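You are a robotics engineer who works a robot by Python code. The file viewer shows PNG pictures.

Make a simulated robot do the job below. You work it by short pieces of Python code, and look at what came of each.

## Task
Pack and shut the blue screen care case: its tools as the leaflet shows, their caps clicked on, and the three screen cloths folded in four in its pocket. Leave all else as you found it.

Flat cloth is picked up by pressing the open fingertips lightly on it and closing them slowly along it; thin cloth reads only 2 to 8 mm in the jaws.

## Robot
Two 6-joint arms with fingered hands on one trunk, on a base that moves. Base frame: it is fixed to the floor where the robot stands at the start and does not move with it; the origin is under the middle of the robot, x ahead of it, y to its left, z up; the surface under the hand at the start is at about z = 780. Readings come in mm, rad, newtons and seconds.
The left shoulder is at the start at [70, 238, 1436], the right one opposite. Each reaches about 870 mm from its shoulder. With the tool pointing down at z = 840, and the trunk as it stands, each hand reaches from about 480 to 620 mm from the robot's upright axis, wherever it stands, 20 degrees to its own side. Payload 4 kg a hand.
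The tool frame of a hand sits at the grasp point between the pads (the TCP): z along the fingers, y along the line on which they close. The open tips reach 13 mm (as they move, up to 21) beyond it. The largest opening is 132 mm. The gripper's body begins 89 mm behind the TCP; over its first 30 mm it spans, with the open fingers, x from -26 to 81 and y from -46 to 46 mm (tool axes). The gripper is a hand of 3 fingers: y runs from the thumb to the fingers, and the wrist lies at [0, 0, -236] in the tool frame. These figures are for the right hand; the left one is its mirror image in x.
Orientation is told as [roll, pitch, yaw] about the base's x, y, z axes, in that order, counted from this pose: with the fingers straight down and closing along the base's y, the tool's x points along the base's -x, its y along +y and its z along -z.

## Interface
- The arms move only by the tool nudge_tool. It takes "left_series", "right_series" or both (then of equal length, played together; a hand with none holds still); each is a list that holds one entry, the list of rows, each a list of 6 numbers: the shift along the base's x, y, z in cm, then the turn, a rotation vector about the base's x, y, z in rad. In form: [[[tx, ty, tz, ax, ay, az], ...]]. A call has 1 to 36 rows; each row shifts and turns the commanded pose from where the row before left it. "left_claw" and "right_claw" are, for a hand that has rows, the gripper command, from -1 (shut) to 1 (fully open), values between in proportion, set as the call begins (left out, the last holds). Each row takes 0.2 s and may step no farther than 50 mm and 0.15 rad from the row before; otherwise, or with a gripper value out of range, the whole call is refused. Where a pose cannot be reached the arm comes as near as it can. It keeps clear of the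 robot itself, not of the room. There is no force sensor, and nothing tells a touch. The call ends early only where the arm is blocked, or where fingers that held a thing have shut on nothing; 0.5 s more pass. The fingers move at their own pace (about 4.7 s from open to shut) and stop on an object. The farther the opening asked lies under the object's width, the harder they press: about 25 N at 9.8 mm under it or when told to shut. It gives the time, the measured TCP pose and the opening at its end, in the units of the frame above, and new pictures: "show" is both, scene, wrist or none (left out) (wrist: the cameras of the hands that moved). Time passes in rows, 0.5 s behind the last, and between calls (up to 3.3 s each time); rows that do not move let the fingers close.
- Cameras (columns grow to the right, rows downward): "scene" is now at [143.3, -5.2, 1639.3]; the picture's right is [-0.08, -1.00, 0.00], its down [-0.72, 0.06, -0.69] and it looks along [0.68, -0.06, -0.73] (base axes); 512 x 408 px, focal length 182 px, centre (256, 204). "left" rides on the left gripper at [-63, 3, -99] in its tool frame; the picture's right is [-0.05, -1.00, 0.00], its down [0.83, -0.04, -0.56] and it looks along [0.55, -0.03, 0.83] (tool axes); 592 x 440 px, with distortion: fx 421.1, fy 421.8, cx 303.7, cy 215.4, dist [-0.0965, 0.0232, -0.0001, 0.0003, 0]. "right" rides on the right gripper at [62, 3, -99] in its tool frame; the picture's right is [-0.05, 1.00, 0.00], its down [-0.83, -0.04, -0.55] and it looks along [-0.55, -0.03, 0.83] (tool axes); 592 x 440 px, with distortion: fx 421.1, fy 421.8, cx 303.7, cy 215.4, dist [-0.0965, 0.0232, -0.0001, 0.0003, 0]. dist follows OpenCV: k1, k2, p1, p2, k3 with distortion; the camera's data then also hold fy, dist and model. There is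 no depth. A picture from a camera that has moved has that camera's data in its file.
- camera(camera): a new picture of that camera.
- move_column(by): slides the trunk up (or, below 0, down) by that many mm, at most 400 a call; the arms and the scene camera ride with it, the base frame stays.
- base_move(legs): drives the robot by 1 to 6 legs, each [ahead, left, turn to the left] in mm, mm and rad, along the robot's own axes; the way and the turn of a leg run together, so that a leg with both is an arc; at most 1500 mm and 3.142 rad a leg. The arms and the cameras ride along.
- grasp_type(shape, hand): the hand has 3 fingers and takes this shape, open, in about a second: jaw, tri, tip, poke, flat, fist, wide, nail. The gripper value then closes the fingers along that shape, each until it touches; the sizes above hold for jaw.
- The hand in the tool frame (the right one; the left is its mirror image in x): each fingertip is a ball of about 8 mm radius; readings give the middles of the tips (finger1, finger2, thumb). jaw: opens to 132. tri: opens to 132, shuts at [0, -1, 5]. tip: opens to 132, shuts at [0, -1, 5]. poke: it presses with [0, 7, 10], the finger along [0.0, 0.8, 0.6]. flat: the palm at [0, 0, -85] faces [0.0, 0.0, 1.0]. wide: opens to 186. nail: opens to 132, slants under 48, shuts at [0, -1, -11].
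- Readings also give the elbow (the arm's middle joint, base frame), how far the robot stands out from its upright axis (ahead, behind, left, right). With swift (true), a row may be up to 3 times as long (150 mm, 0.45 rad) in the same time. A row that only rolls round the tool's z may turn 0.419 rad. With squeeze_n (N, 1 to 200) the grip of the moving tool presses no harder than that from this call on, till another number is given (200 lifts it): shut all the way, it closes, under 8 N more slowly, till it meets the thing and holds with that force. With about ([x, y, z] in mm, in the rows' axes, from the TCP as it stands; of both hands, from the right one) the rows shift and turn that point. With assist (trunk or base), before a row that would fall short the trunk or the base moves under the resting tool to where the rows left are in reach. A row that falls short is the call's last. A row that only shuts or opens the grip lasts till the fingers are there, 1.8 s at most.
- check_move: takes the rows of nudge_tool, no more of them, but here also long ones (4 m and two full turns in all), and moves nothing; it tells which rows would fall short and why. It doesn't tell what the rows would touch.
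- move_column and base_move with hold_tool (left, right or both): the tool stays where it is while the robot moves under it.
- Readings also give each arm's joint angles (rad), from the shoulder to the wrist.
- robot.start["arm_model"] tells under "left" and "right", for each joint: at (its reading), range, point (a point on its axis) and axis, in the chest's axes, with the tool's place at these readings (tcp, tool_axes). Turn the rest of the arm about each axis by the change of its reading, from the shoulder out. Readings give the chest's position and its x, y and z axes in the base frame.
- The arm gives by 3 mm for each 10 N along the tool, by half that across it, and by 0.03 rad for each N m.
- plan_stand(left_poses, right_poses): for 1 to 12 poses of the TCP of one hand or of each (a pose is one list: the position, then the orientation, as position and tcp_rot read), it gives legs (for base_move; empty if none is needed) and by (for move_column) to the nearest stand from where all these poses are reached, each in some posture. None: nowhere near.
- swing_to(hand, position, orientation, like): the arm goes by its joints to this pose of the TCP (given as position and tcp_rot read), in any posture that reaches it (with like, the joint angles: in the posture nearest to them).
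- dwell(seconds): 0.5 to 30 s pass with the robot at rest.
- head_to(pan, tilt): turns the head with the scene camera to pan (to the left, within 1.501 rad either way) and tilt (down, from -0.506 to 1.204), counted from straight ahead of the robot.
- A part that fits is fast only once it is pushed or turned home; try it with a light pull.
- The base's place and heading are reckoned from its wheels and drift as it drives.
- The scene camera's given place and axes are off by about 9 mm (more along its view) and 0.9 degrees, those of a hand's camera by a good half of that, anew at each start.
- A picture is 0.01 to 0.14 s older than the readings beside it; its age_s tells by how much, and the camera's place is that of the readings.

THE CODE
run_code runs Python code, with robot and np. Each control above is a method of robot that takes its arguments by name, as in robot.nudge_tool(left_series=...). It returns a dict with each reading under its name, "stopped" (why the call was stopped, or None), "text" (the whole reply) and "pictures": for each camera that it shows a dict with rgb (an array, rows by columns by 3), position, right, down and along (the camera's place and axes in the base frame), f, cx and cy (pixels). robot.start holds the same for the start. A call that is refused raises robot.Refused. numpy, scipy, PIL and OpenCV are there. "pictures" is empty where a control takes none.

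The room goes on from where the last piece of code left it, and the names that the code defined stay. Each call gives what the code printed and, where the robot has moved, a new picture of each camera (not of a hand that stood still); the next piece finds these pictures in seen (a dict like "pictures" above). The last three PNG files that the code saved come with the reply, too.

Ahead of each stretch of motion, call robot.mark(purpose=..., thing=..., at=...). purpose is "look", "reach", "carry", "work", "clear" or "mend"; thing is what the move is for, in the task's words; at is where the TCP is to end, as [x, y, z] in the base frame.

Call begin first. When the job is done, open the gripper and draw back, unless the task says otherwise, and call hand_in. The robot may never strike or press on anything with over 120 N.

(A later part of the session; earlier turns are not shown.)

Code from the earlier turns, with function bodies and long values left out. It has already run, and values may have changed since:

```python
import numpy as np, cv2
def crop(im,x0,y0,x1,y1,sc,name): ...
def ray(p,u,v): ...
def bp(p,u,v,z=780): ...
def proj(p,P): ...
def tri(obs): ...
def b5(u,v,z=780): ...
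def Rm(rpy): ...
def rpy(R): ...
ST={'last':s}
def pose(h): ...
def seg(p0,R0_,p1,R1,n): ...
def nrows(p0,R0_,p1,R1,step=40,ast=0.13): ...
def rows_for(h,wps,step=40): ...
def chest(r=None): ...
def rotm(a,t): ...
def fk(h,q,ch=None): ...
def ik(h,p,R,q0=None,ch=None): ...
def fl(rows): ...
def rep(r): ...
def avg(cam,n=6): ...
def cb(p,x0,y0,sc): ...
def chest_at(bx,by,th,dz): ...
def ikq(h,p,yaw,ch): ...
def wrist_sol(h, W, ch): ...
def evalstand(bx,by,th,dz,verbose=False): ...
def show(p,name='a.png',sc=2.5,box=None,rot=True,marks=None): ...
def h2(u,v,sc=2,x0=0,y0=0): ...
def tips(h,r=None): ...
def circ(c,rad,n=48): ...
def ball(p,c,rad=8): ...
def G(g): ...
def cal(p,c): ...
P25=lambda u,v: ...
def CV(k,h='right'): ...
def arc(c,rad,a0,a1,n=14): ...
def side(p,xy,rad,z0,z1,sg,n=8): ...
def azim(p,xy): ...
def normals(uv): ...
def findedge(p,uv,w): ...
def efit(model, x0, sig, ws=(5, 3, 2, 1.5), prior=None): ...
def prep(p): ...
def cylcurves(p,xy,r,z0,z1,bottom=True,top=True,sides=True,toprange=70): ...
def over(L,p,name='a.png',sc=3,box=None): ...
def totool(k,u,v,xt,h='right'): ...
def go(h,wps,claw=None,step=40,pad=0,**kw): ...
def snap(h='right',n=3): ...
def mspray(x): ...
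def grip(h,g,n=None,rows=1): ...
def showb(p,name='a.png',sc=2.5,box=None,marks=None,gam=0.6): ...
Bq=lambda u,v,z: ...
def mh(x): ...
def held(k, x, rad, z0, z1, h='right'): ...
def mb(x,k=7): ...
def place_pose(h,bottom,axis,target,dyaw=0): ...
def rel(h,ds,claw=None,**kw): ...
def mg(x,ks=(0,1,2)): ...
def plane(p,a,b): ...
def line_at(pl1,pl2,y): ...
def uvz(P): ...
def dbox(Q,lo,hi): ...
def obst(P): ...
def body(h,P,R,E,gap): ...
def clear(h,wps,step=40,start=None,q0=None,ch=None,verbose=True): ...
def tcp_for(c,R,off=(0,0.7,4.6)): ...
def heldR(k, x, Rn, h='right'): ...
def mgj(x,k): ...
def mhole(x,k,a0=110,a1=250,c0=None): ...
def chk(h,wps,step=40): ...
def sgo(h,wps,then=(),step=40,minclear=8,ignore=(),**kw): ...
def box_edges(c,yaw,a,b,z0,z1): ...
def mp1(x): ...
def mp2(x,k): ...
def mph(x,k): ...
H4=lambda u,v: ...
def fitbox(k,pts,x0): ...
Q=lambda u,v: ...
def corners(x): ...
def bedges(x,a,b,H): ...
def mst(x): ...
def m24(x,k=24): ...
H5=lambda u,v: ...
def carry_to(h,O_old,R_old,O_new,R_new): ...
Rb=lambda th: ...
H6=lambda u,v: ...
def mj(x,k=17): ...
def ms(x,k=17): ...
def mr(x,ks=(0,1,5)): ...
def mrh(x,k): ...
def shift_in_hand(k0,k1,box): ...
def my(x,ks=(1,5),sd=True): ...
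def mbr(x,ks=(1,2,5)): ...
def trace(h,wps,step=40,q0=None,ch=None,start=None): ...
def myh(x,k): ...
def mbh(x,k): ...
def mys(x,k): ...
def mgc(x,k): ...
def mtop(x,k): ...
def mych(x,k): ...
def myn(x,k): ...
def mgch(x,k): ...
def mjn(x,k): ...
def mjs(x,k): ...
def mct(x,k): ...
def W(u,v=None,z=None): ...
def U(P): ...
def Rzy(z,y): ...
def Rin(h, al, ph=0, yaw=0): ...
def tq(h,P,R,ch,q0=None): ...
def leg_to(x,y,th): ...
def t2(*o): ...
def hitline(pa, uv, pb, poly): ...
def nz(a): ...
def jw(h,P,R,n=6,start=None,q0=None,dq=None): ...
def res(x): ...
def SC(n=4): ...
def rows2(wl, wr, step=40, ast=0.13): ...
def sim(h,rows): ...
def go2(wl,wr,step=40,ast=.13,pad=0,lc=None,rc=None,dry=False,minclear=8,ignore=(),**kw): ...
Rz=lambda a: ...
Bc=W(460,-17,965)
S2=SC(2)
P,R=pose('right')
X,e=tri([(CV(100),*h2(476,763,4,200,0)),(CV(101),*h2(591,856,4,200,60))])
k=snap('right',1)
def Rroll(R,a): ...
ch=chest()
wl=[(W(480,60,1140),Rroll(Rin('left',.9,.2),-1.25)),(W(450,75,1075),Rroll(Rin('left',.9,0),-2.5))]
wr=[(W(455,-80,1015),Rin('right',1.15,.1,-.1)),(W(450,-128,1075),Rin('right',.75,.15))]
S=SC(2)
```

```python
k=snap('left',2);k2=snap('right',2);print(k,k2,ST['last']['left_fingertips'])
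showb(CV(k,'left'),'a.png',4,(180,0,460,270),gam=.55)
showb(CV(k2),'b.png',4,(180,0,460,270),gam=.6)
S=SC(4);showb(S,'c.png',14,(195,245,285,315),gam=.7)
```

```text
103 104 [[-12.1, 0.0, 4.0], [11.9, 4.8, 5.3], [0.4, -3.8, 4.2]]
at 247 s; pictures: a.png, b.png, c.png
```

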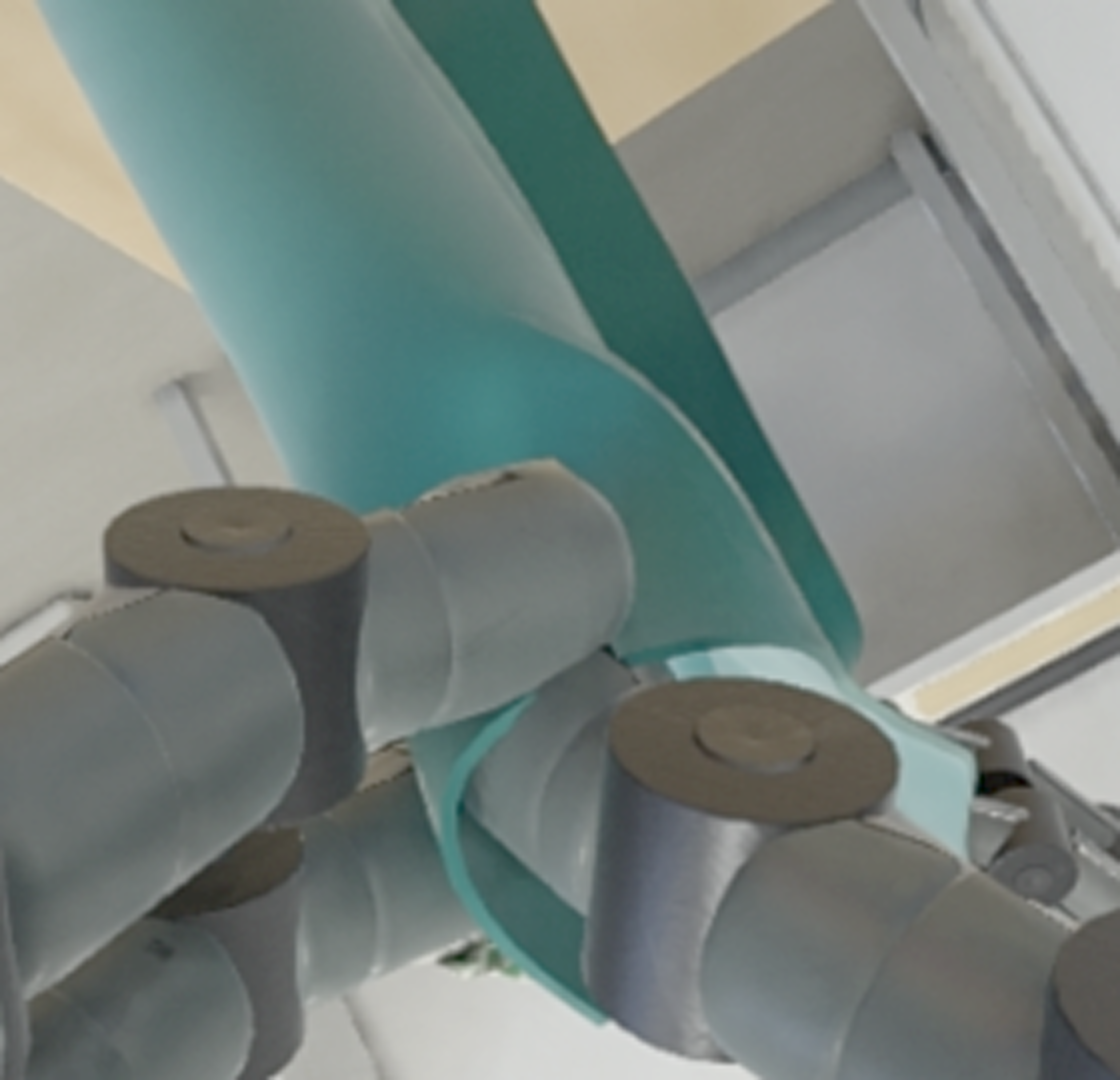

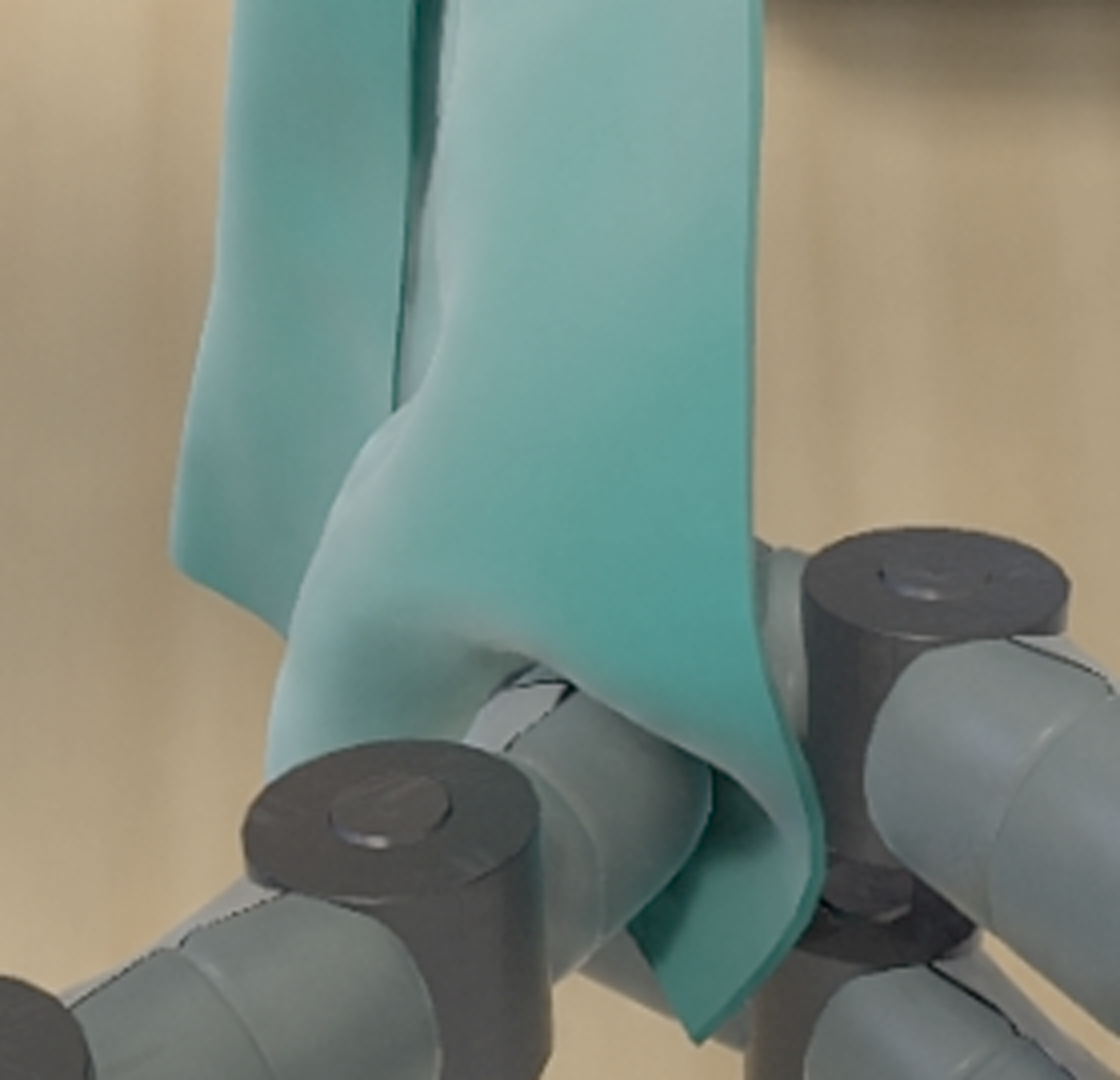

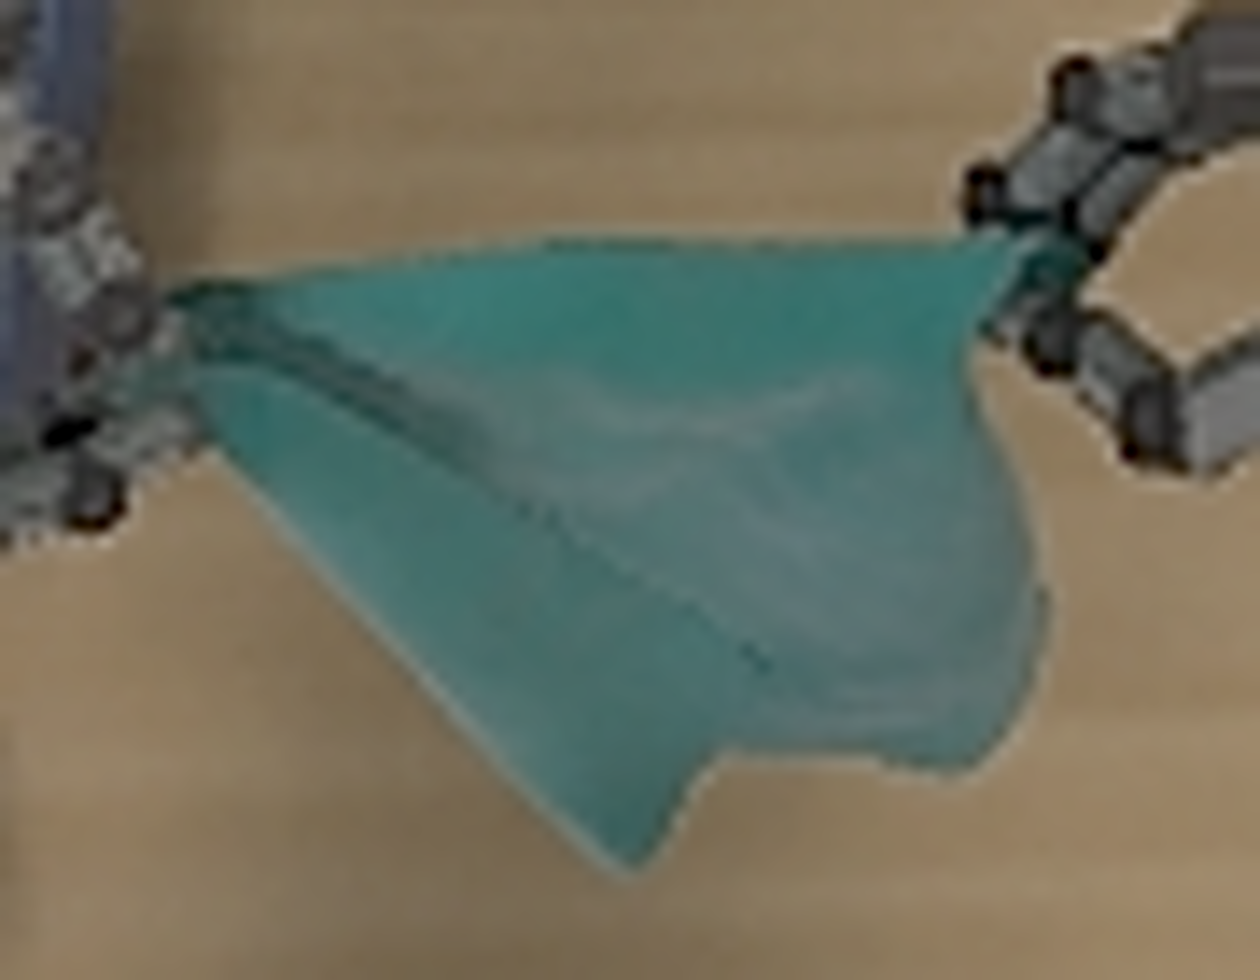

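```python
wl=[(W(450,72,1075),Rroll(Rin('left',.8,.1),-1.25)),(W(450,75,1075),Rin('left',.7,.15))]
robot.mark(purpose='mend',thing='teal screen cloth',at=[float(a) for a in wl[-1][0]])
go2(wl,[None,None],pad=3,ast=.145)
S=SC(2);showb(S,'b.png',8,(170,200,330,330),gam=.7)
```

```text
left rows 22 err 0.0 q [-0.04, 0.26, 2.14, 0.97, -1.75, 0.35] q1min 0.26 {}
right rows 22 err 0.0 q [-0.03, -0.02, 2.12, 0.76, -1.86, 0.25] q1min -0.02 {}
hands apart 198 
left [454.7, 37.6, 1075.3] [0.194, -0.696, -1.777] gap 0.0 | right [438.5, -163.7, 1075.6] [0.197, 0.738, -1.52] gap 0.0 | t 251.9 stopped None
at 253 s; pictures: scene, left, b.png
```

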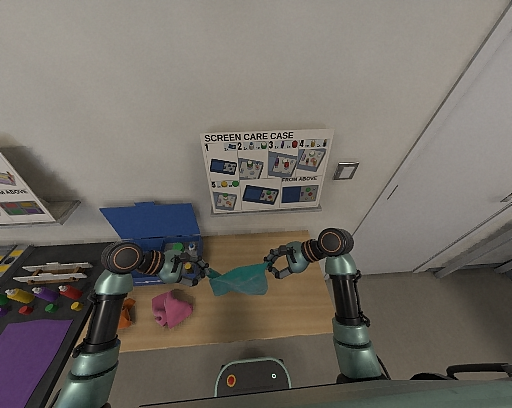

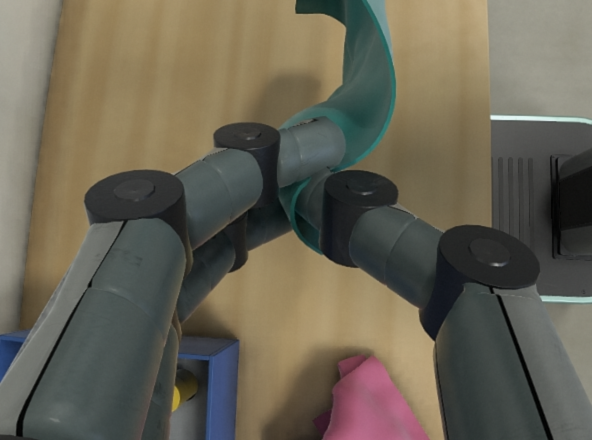

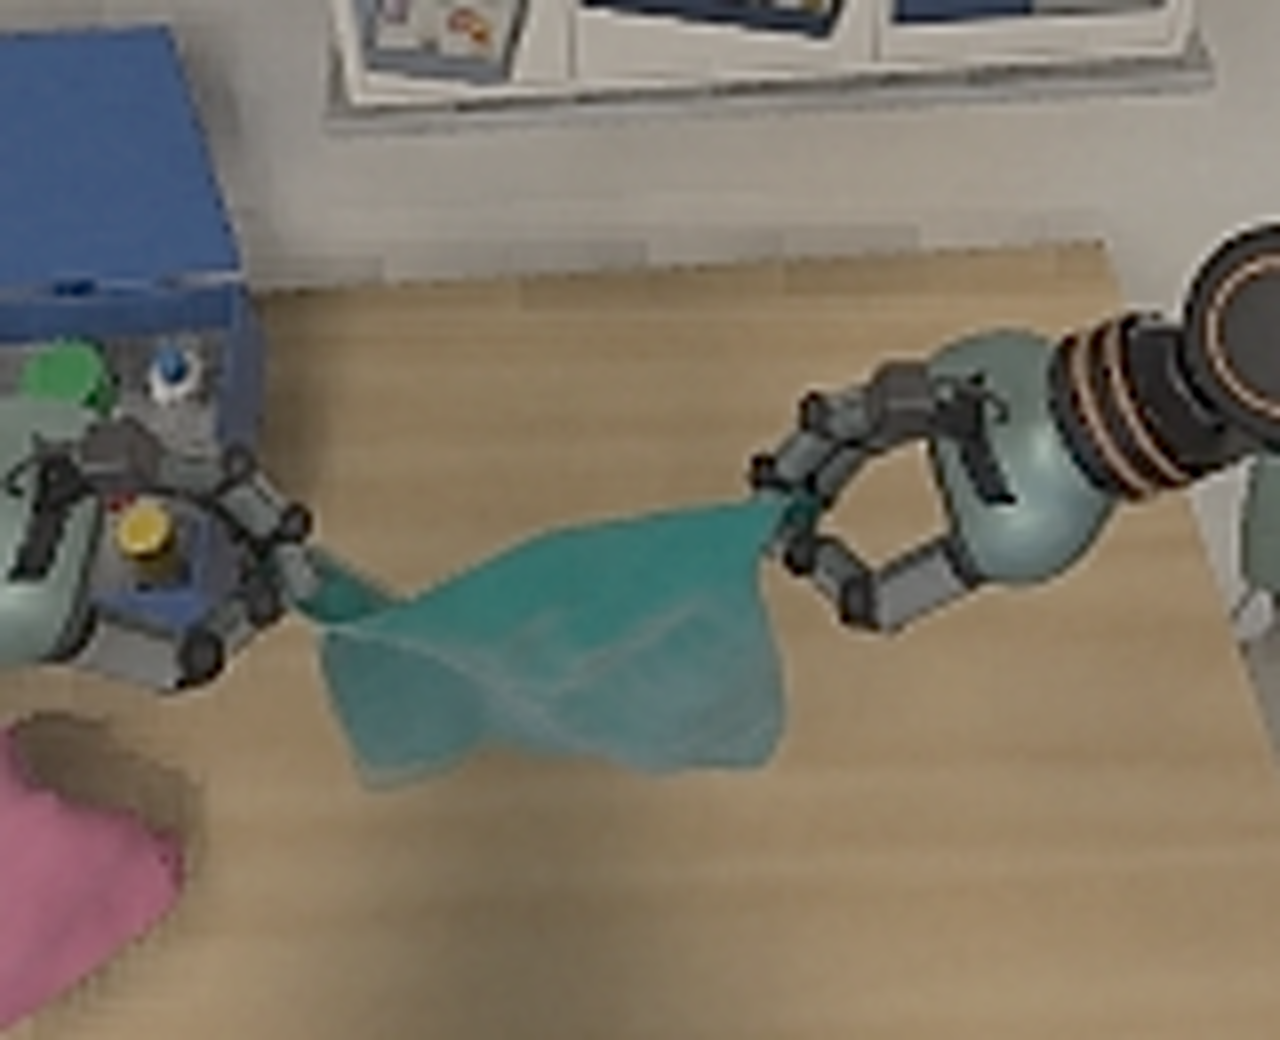

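```python
robot.mark(purpose='work',thing='teal screen cloth')
go2([(W(450,78,1060),Rin('left',.55,.2))],[(W(450,-142,1060),Rin('right',.65,.2))],pad=3,ast=.08,step=10)
S=SC(2);showb(S,'b.png',10,(185,230,305,320),gam=.7)
```

```text
left rows 6 err 0.0 q [-0.07, 0.12, 2.2, 0.69, -1.83, 0.26] q1min 0.12 {}
right rows 6 err 0.0 q [-0.07, -0.04, 2.16, 0.63, -1.84, 0.17] q1min -0.04 {}
hands apart 196 
left [454.5, 40.8, 1059.7] [0.227, -0.539, -1.773] gap 0.0 | right [436.4, -177.7, 1059.6] [0.258, 0.634, -1.492] gap 0.0 | t 255.9 stopped None
at 257 s; pictures: scene, right, left, b.png
```

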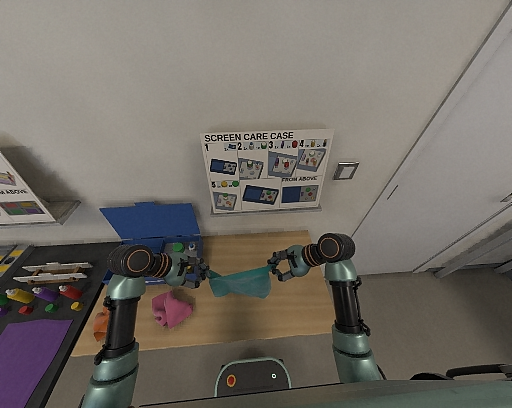

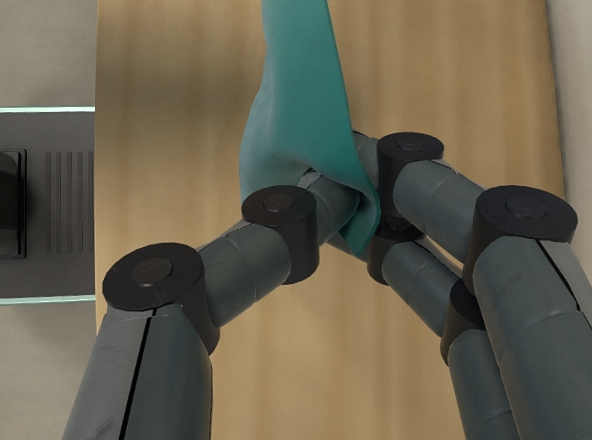

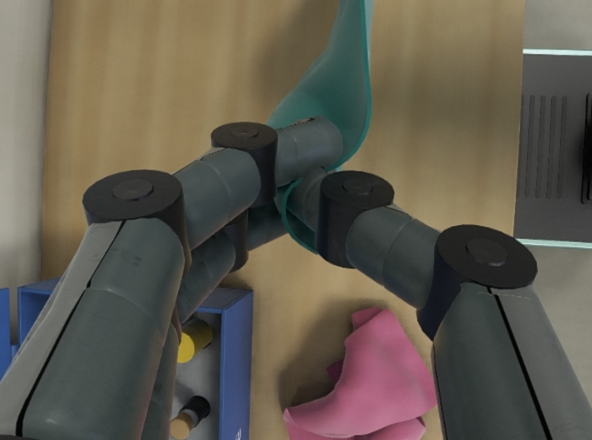

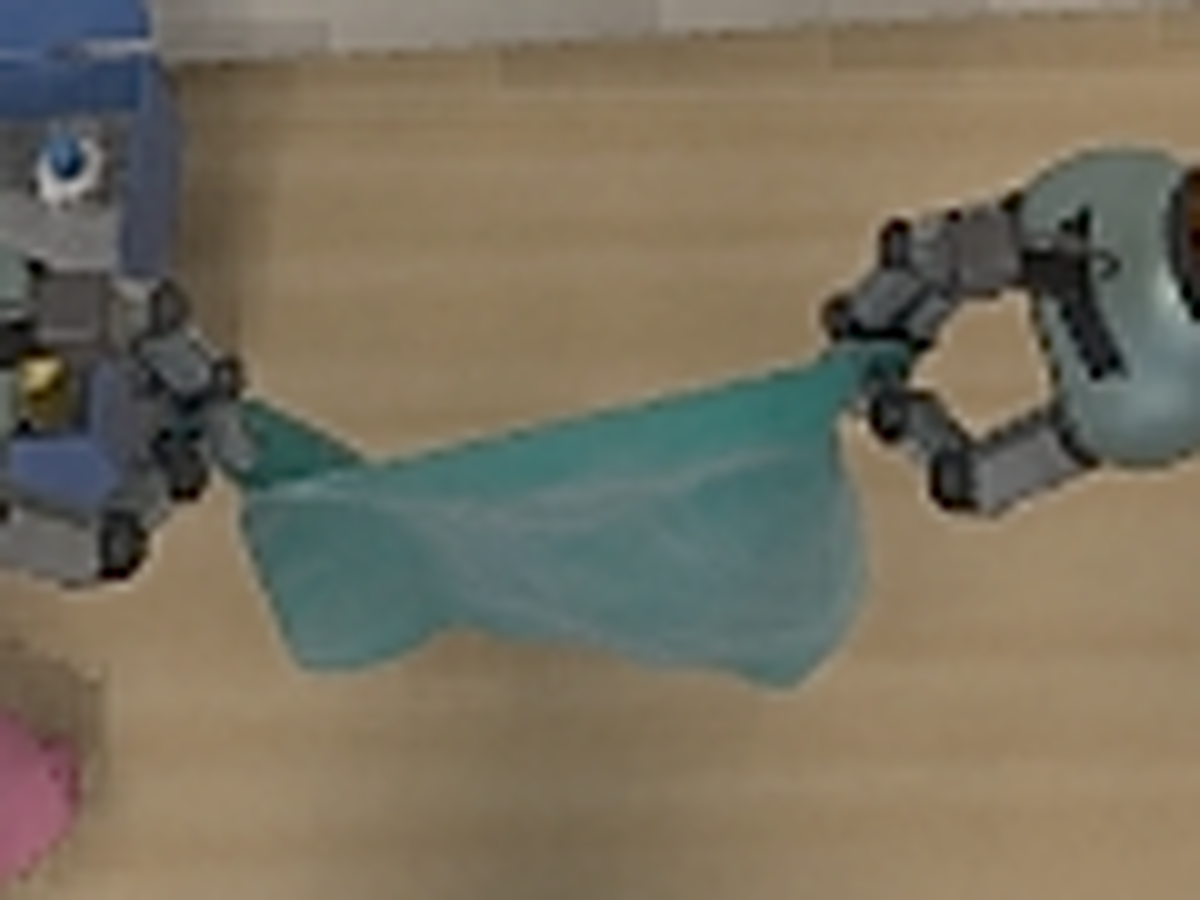

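```python
def both(u,z,ph,vl=78,vr=-142,all_=.55,alr=.6,st=None,du=0):
    a=(W(u+du,vl,z),Rin('left',all_,ph));b=(W(u,vr,z),Rin('right',alr,ph))
    if st: a+=(st,)
    return a,b
path=[both(365,1035,.2,st=25),both(375,1015,.2,st=15),both(440,965,.15,st=20),both(520,905,.1,st=20),both(590,860,.1,st=20)]
robot.mark(purpose='work',thing='teal screen cloth',at=[float(a) for a in path[-1][1][0]])
go2([a for a,b in path],[b for a,b in path],pad=2)
S=SC(3);showb(S,'b.png',10,(185,230,305,340),gam=.7)
```

```text
left rows 23 err 0.0 q [0.38, 0.04, 1.0, 0.61, -1.33, -0.17] q1min 0.04 {}
right rows 23 err 0.0 q [0.4, -0.03, 0.94, 0.59, -1.3, -0.18] q1min -0.14 {}
hands apart 189 
left [594.1, 30.3, 859.9] [0.129, -0.536, -1.717] gap 0.0 | right [576.8, -189.0, 860.4] [0.12, 0.593, -1.586] gap 0.0 | t 261.6 stopped None
at 262 s; pictures: scene, right, left, b.png
```

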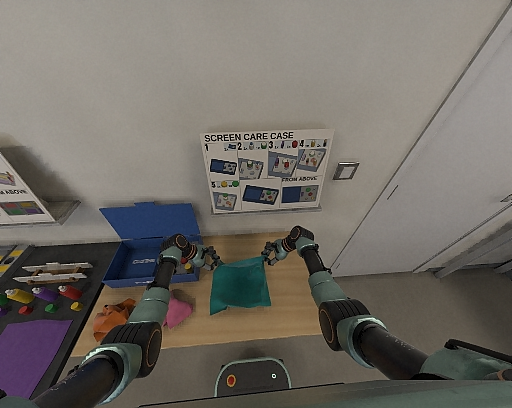

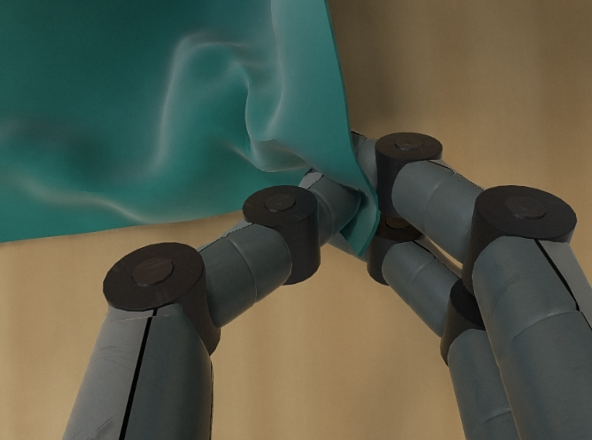

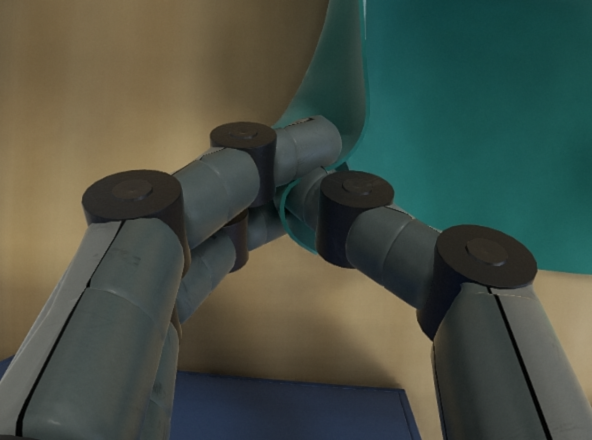

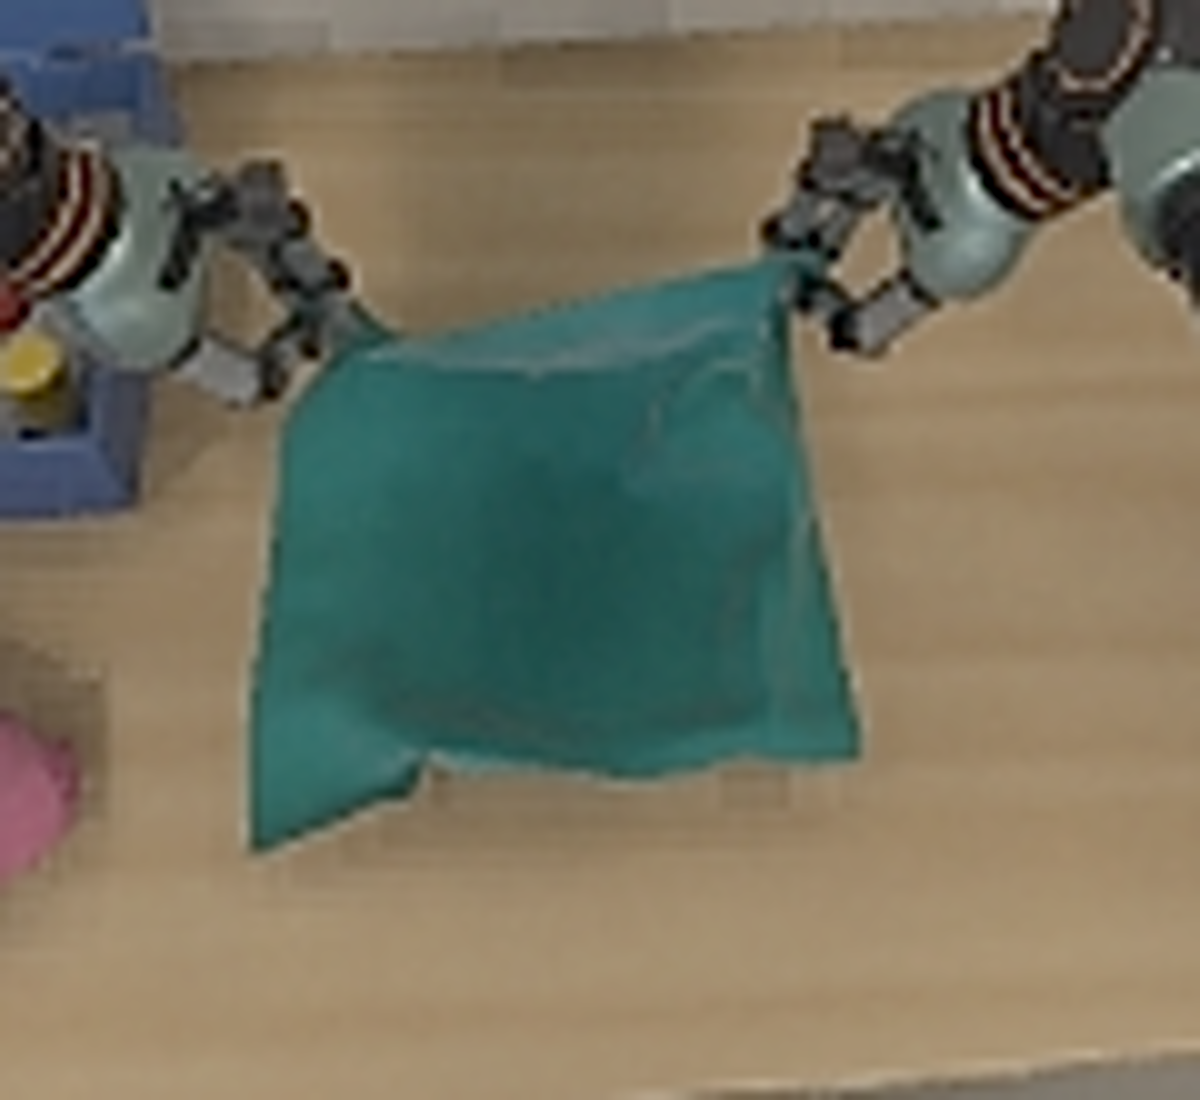

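```python
for uv in[(255,852),(858,757),(420,790),(430,755),(630,778),(750,762),(255,700),(285,430),(825,570)]: print(uv,U(bp(S,*h2(*uv,10,185,230),781)).round())
k=snap('left',1);k2=snap('right',1);print(k,k2)
print(U(bp(CV(k,'left'),590,273,781)).round(),U(bp(CV(k2),1,240,781)).round())
S=SC(6);showb(S,'b.png',16,(200,280,280,325),gam=.6)
```

```text
(255, 852) [401. 105. 781.]
(858, 757) [ 415. -149.  781.]
(420, 790) [419.  38. 781.]
(430, 755) [432.  34. 781.]
(630, 778) [416. -51. 781.]
(750, 762) [ 417. -102.  781.]
(255, 700) [460. 110. 781.]
(285, 430) [580. 106. 781.]
(825, 570) [ 493. -145.  781.]
105 106
[461. 110. 781.] [ 447. -149.  781.]
at 262 s; pictures: b.png
```

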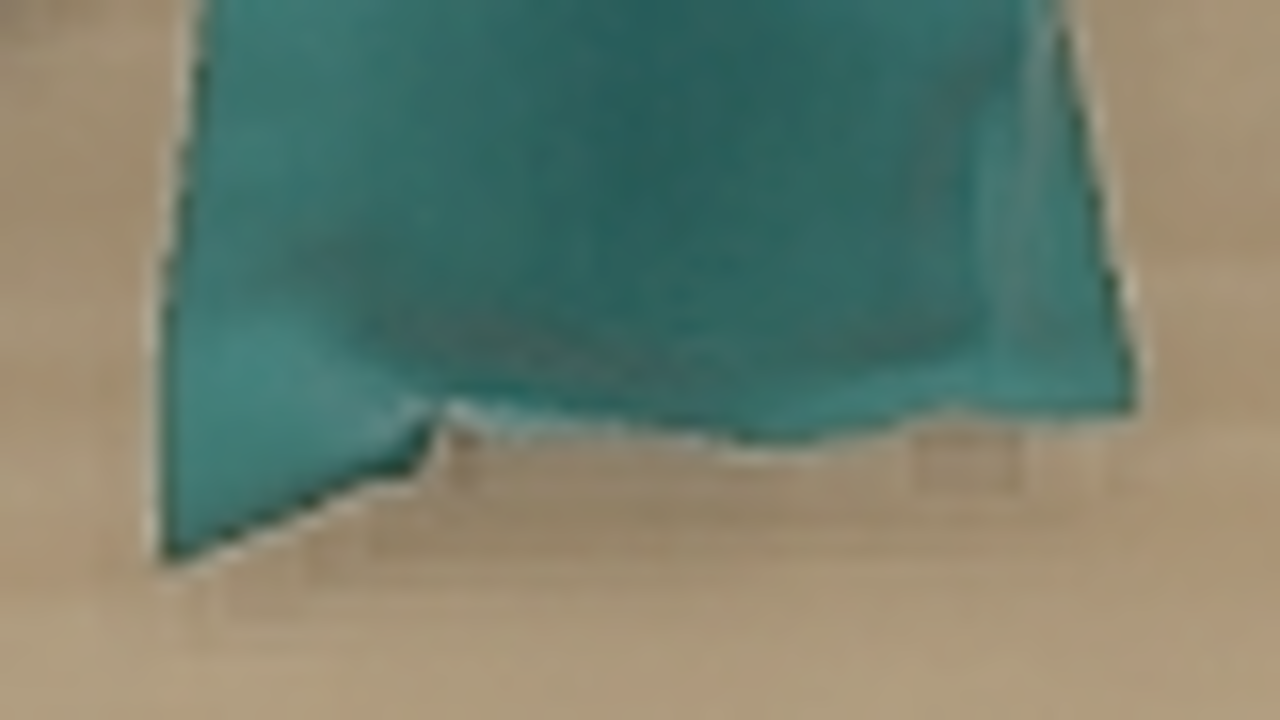

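```python
path=[both(630,845,.3,st=15),both(672,835,.5,st=15)]
go2([a for a,b in path],[b for a,b in path],pad=1)
S=SC(4);showb(S,'b.png',10,(185,220,305,330),gam=.7)
```

```text
left rows 7 err 0.0 q [0.5, 0.03, 0.64, 0.84, -0.83, -0.63] q1min 0.03 {}
right rows 7 err 0.0 q [0.57, -0.03, 0.51, 0.87, -0.79, -0.7] q1min -0.04 {}
hands apart 188 
left [676.9, 23.4, 834.5] [0.566, -0.478, -1.936] gap 0.0 | right [658.7, -196.3, 835.5] [0.585, 0.524, -1.33] gap 0.0 | t 264.1 stopped None
at 267 s; pictures: scene, right, left, b.png
```

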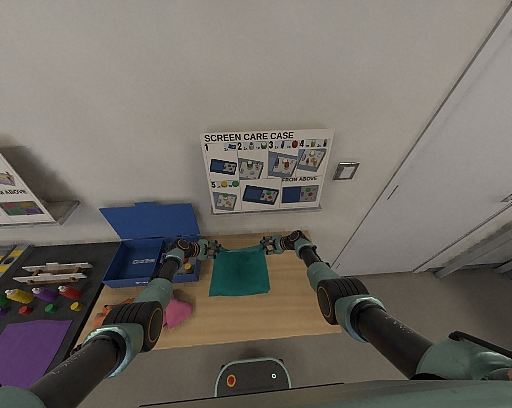

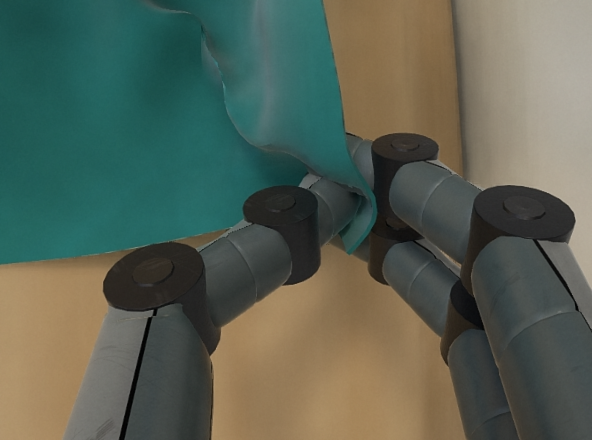

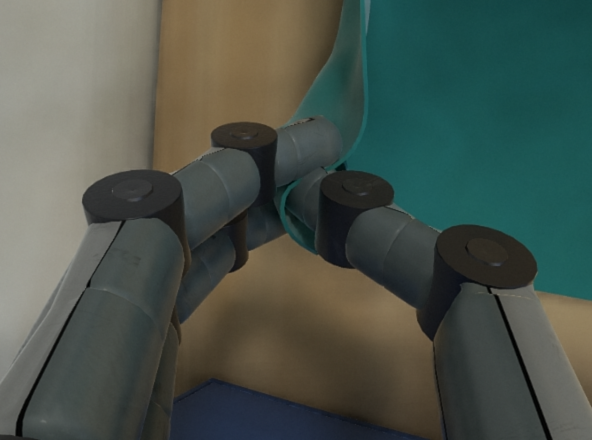

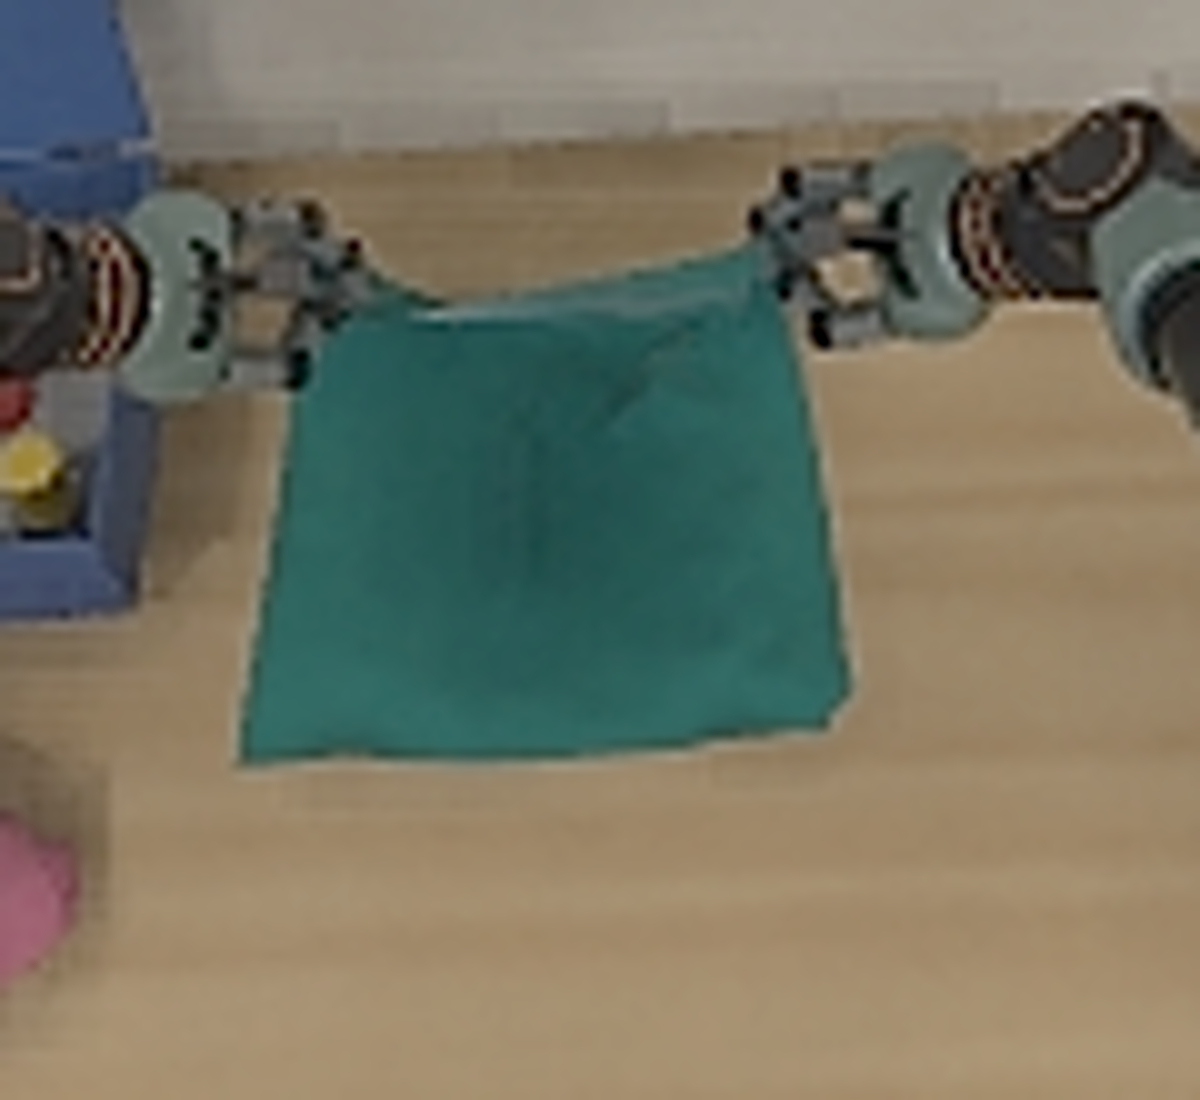

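```python
for uv in[(240,767),(350,757),(520,763),(700,746),(825,730),(852,690),(290,420),(805,370)]: print(uv,U(bp(S,*h2(*uv,10,185,220),781)).round())
S=SC(6);showb(S,'b.png',16,(200,270,280,315),gam=.6)
```

```text
(240, 767) [475. 118. 781.]
(350, 757) [475.  70. 781.]
(520, 763) [466.  -5. 781.]
(700, 746) [466. -85. 781.]
(825, 730) [ 468. -141.  781.]
(852, 690) [ 484. -156.  781.]
(290, 420) [638. 108. 781.]
(805, 370) [ 643. -154.  781.]
at 268 s; pictures: b.png
```

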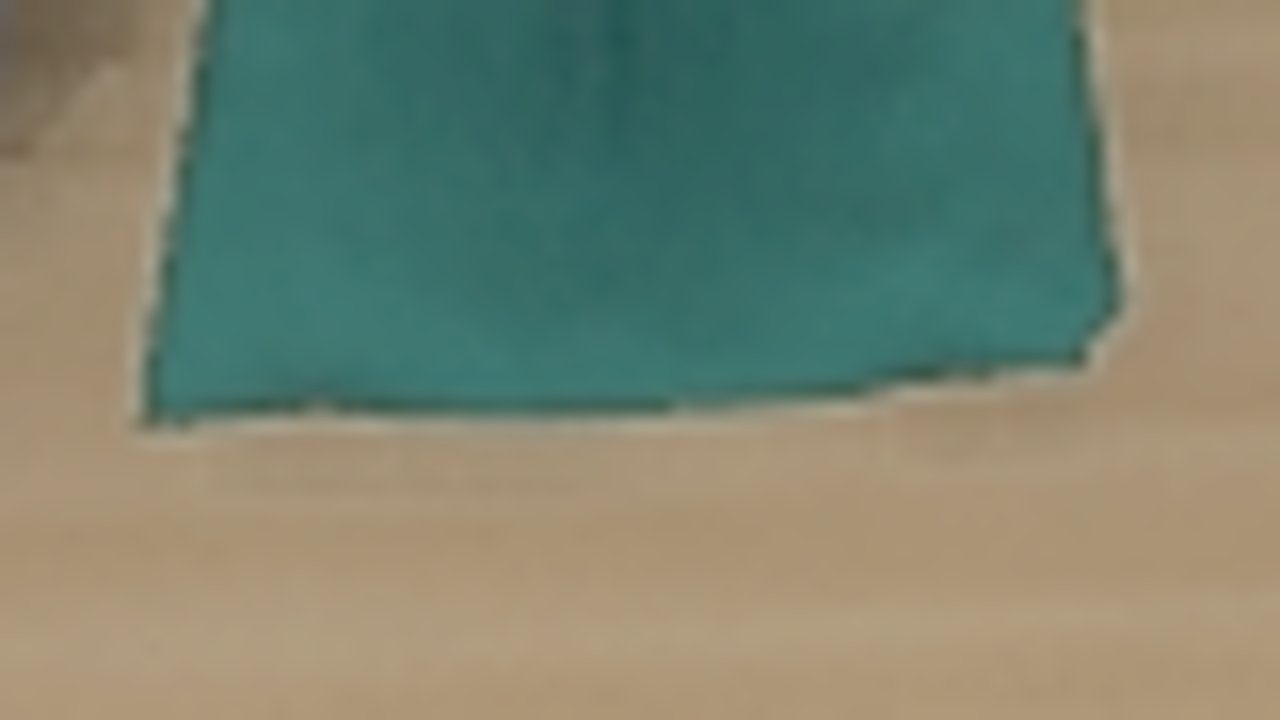

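```python
path=[both(630,875,.4,st=20),both(545,895,.3,st=20)]
go2([a for a,b in path],[b for a,b in path],pad=1)
k=snap('left',2);k2=snap('right',2);print(k,k2)
showb(CV(k,'left'),'a.png',2,gam=.6);showb(CV(k2),'b.png',2,gam=.6)
```

```text
left rows 9 err 0.0 q [0.06, 0.05, 1.51, 0.62, -1.31, -0.16] q1min 0.04 {}
right rows 9 err 0.0 q [0.08, -0.05, 1.47, 0.58, -1.31, -0.19] q1min -0.05 {}
hands apart 189 
left [550.0, 34.0, 895.6] [0.349, -0.524, -1.829] gap 0.0 | right [531.0, -185.6, 894.7] [0.361, 0.569, -1.456] gap 0.0 | t 270.7 stopped None
107 108
at 271 s; pictures: scene, right, left, a.png, b.png
```

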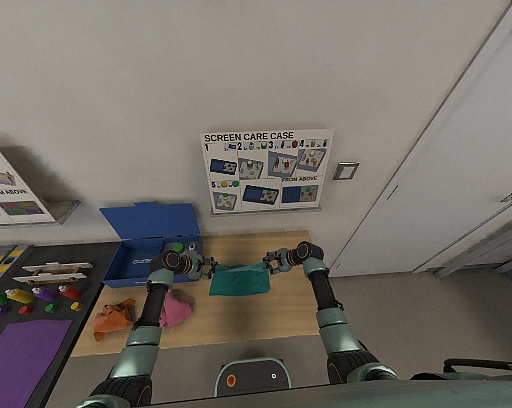

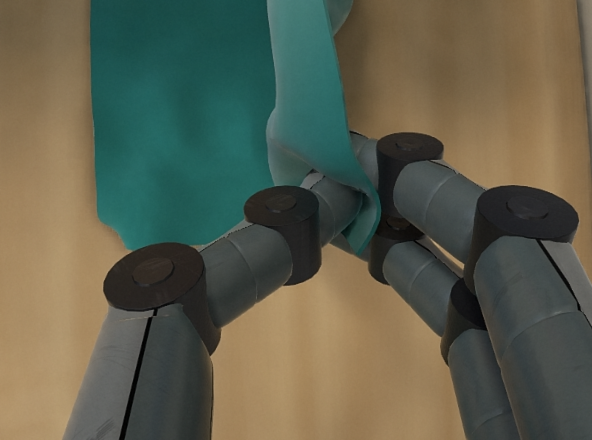

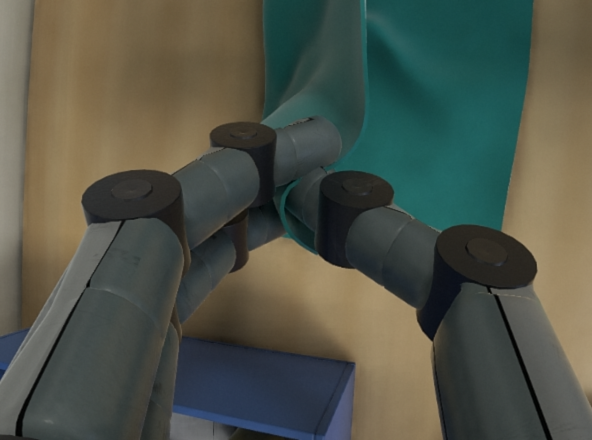

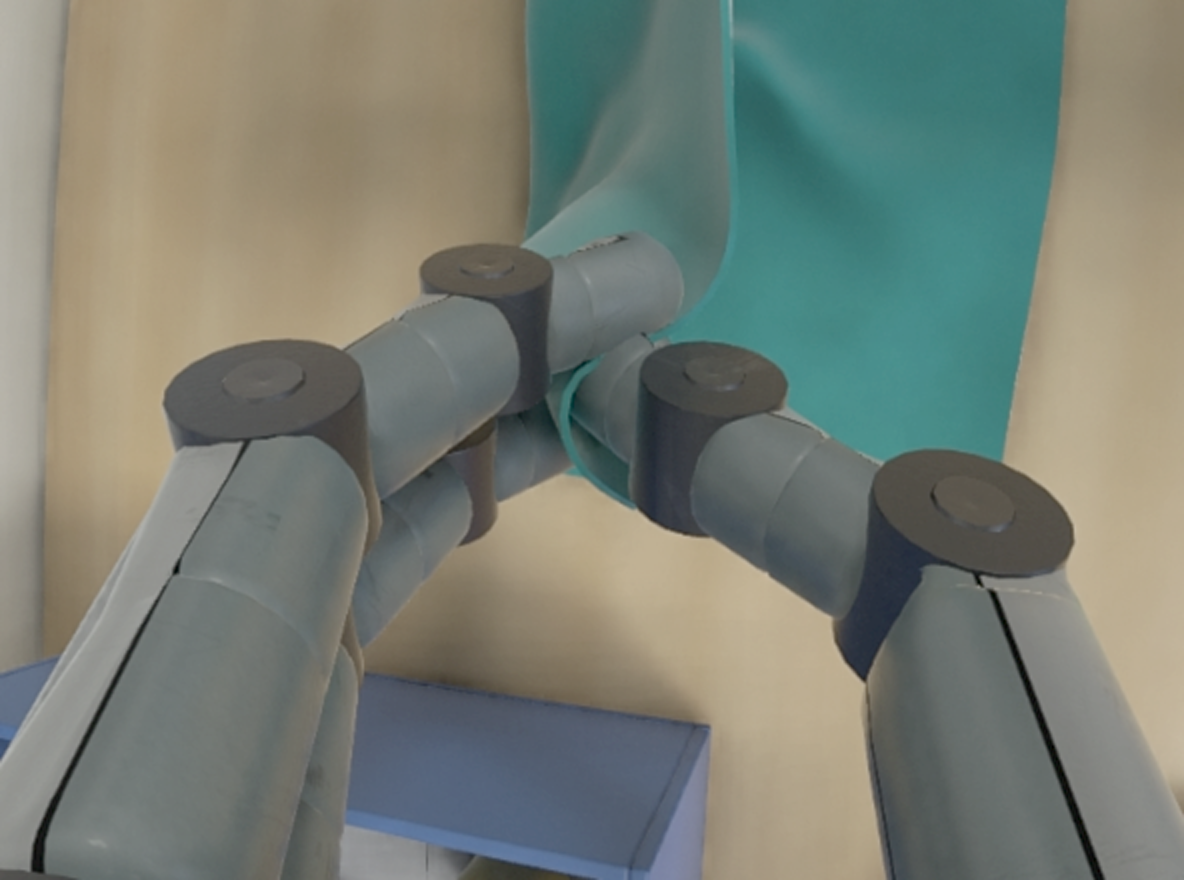

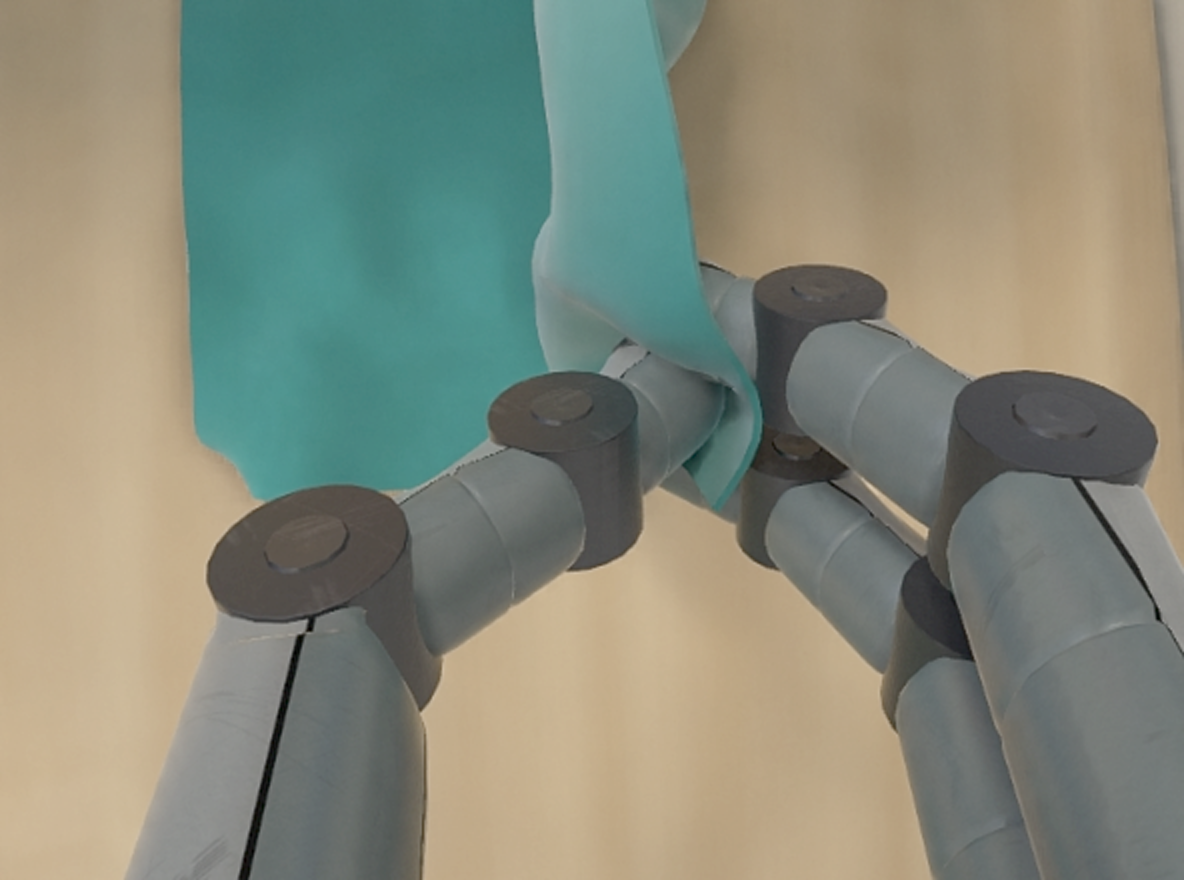

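```python
k=snap('left',5);k2=snap('right',5);print(k,k2)
showb(CV(k2),'a.png',8,(70,150,190,265),gam=.6);showb(CV(k,'left'),'b.png',6,(450,60,580,240),gam=.6)
for uv in[(181,2),(195,435),(235,460),(255,498)]: print(U(bp(CV(k2),*h2(*uv,2,0,0),781)).round())
for uv in[(1066,2),(1005,455)]: print(U(bp(CV(k,'left'),*h2(*uv,2,0,0),781)).round())
```

```text
109 110
[462. -29. 781.]
[ 462. -141.  781.]
[ 471. -147.  781.]
[ 476. -157.  781.]
[461. -25. 781.]
[472.  91. 781.]
at 271 s; pictures: a.png, b.png
```

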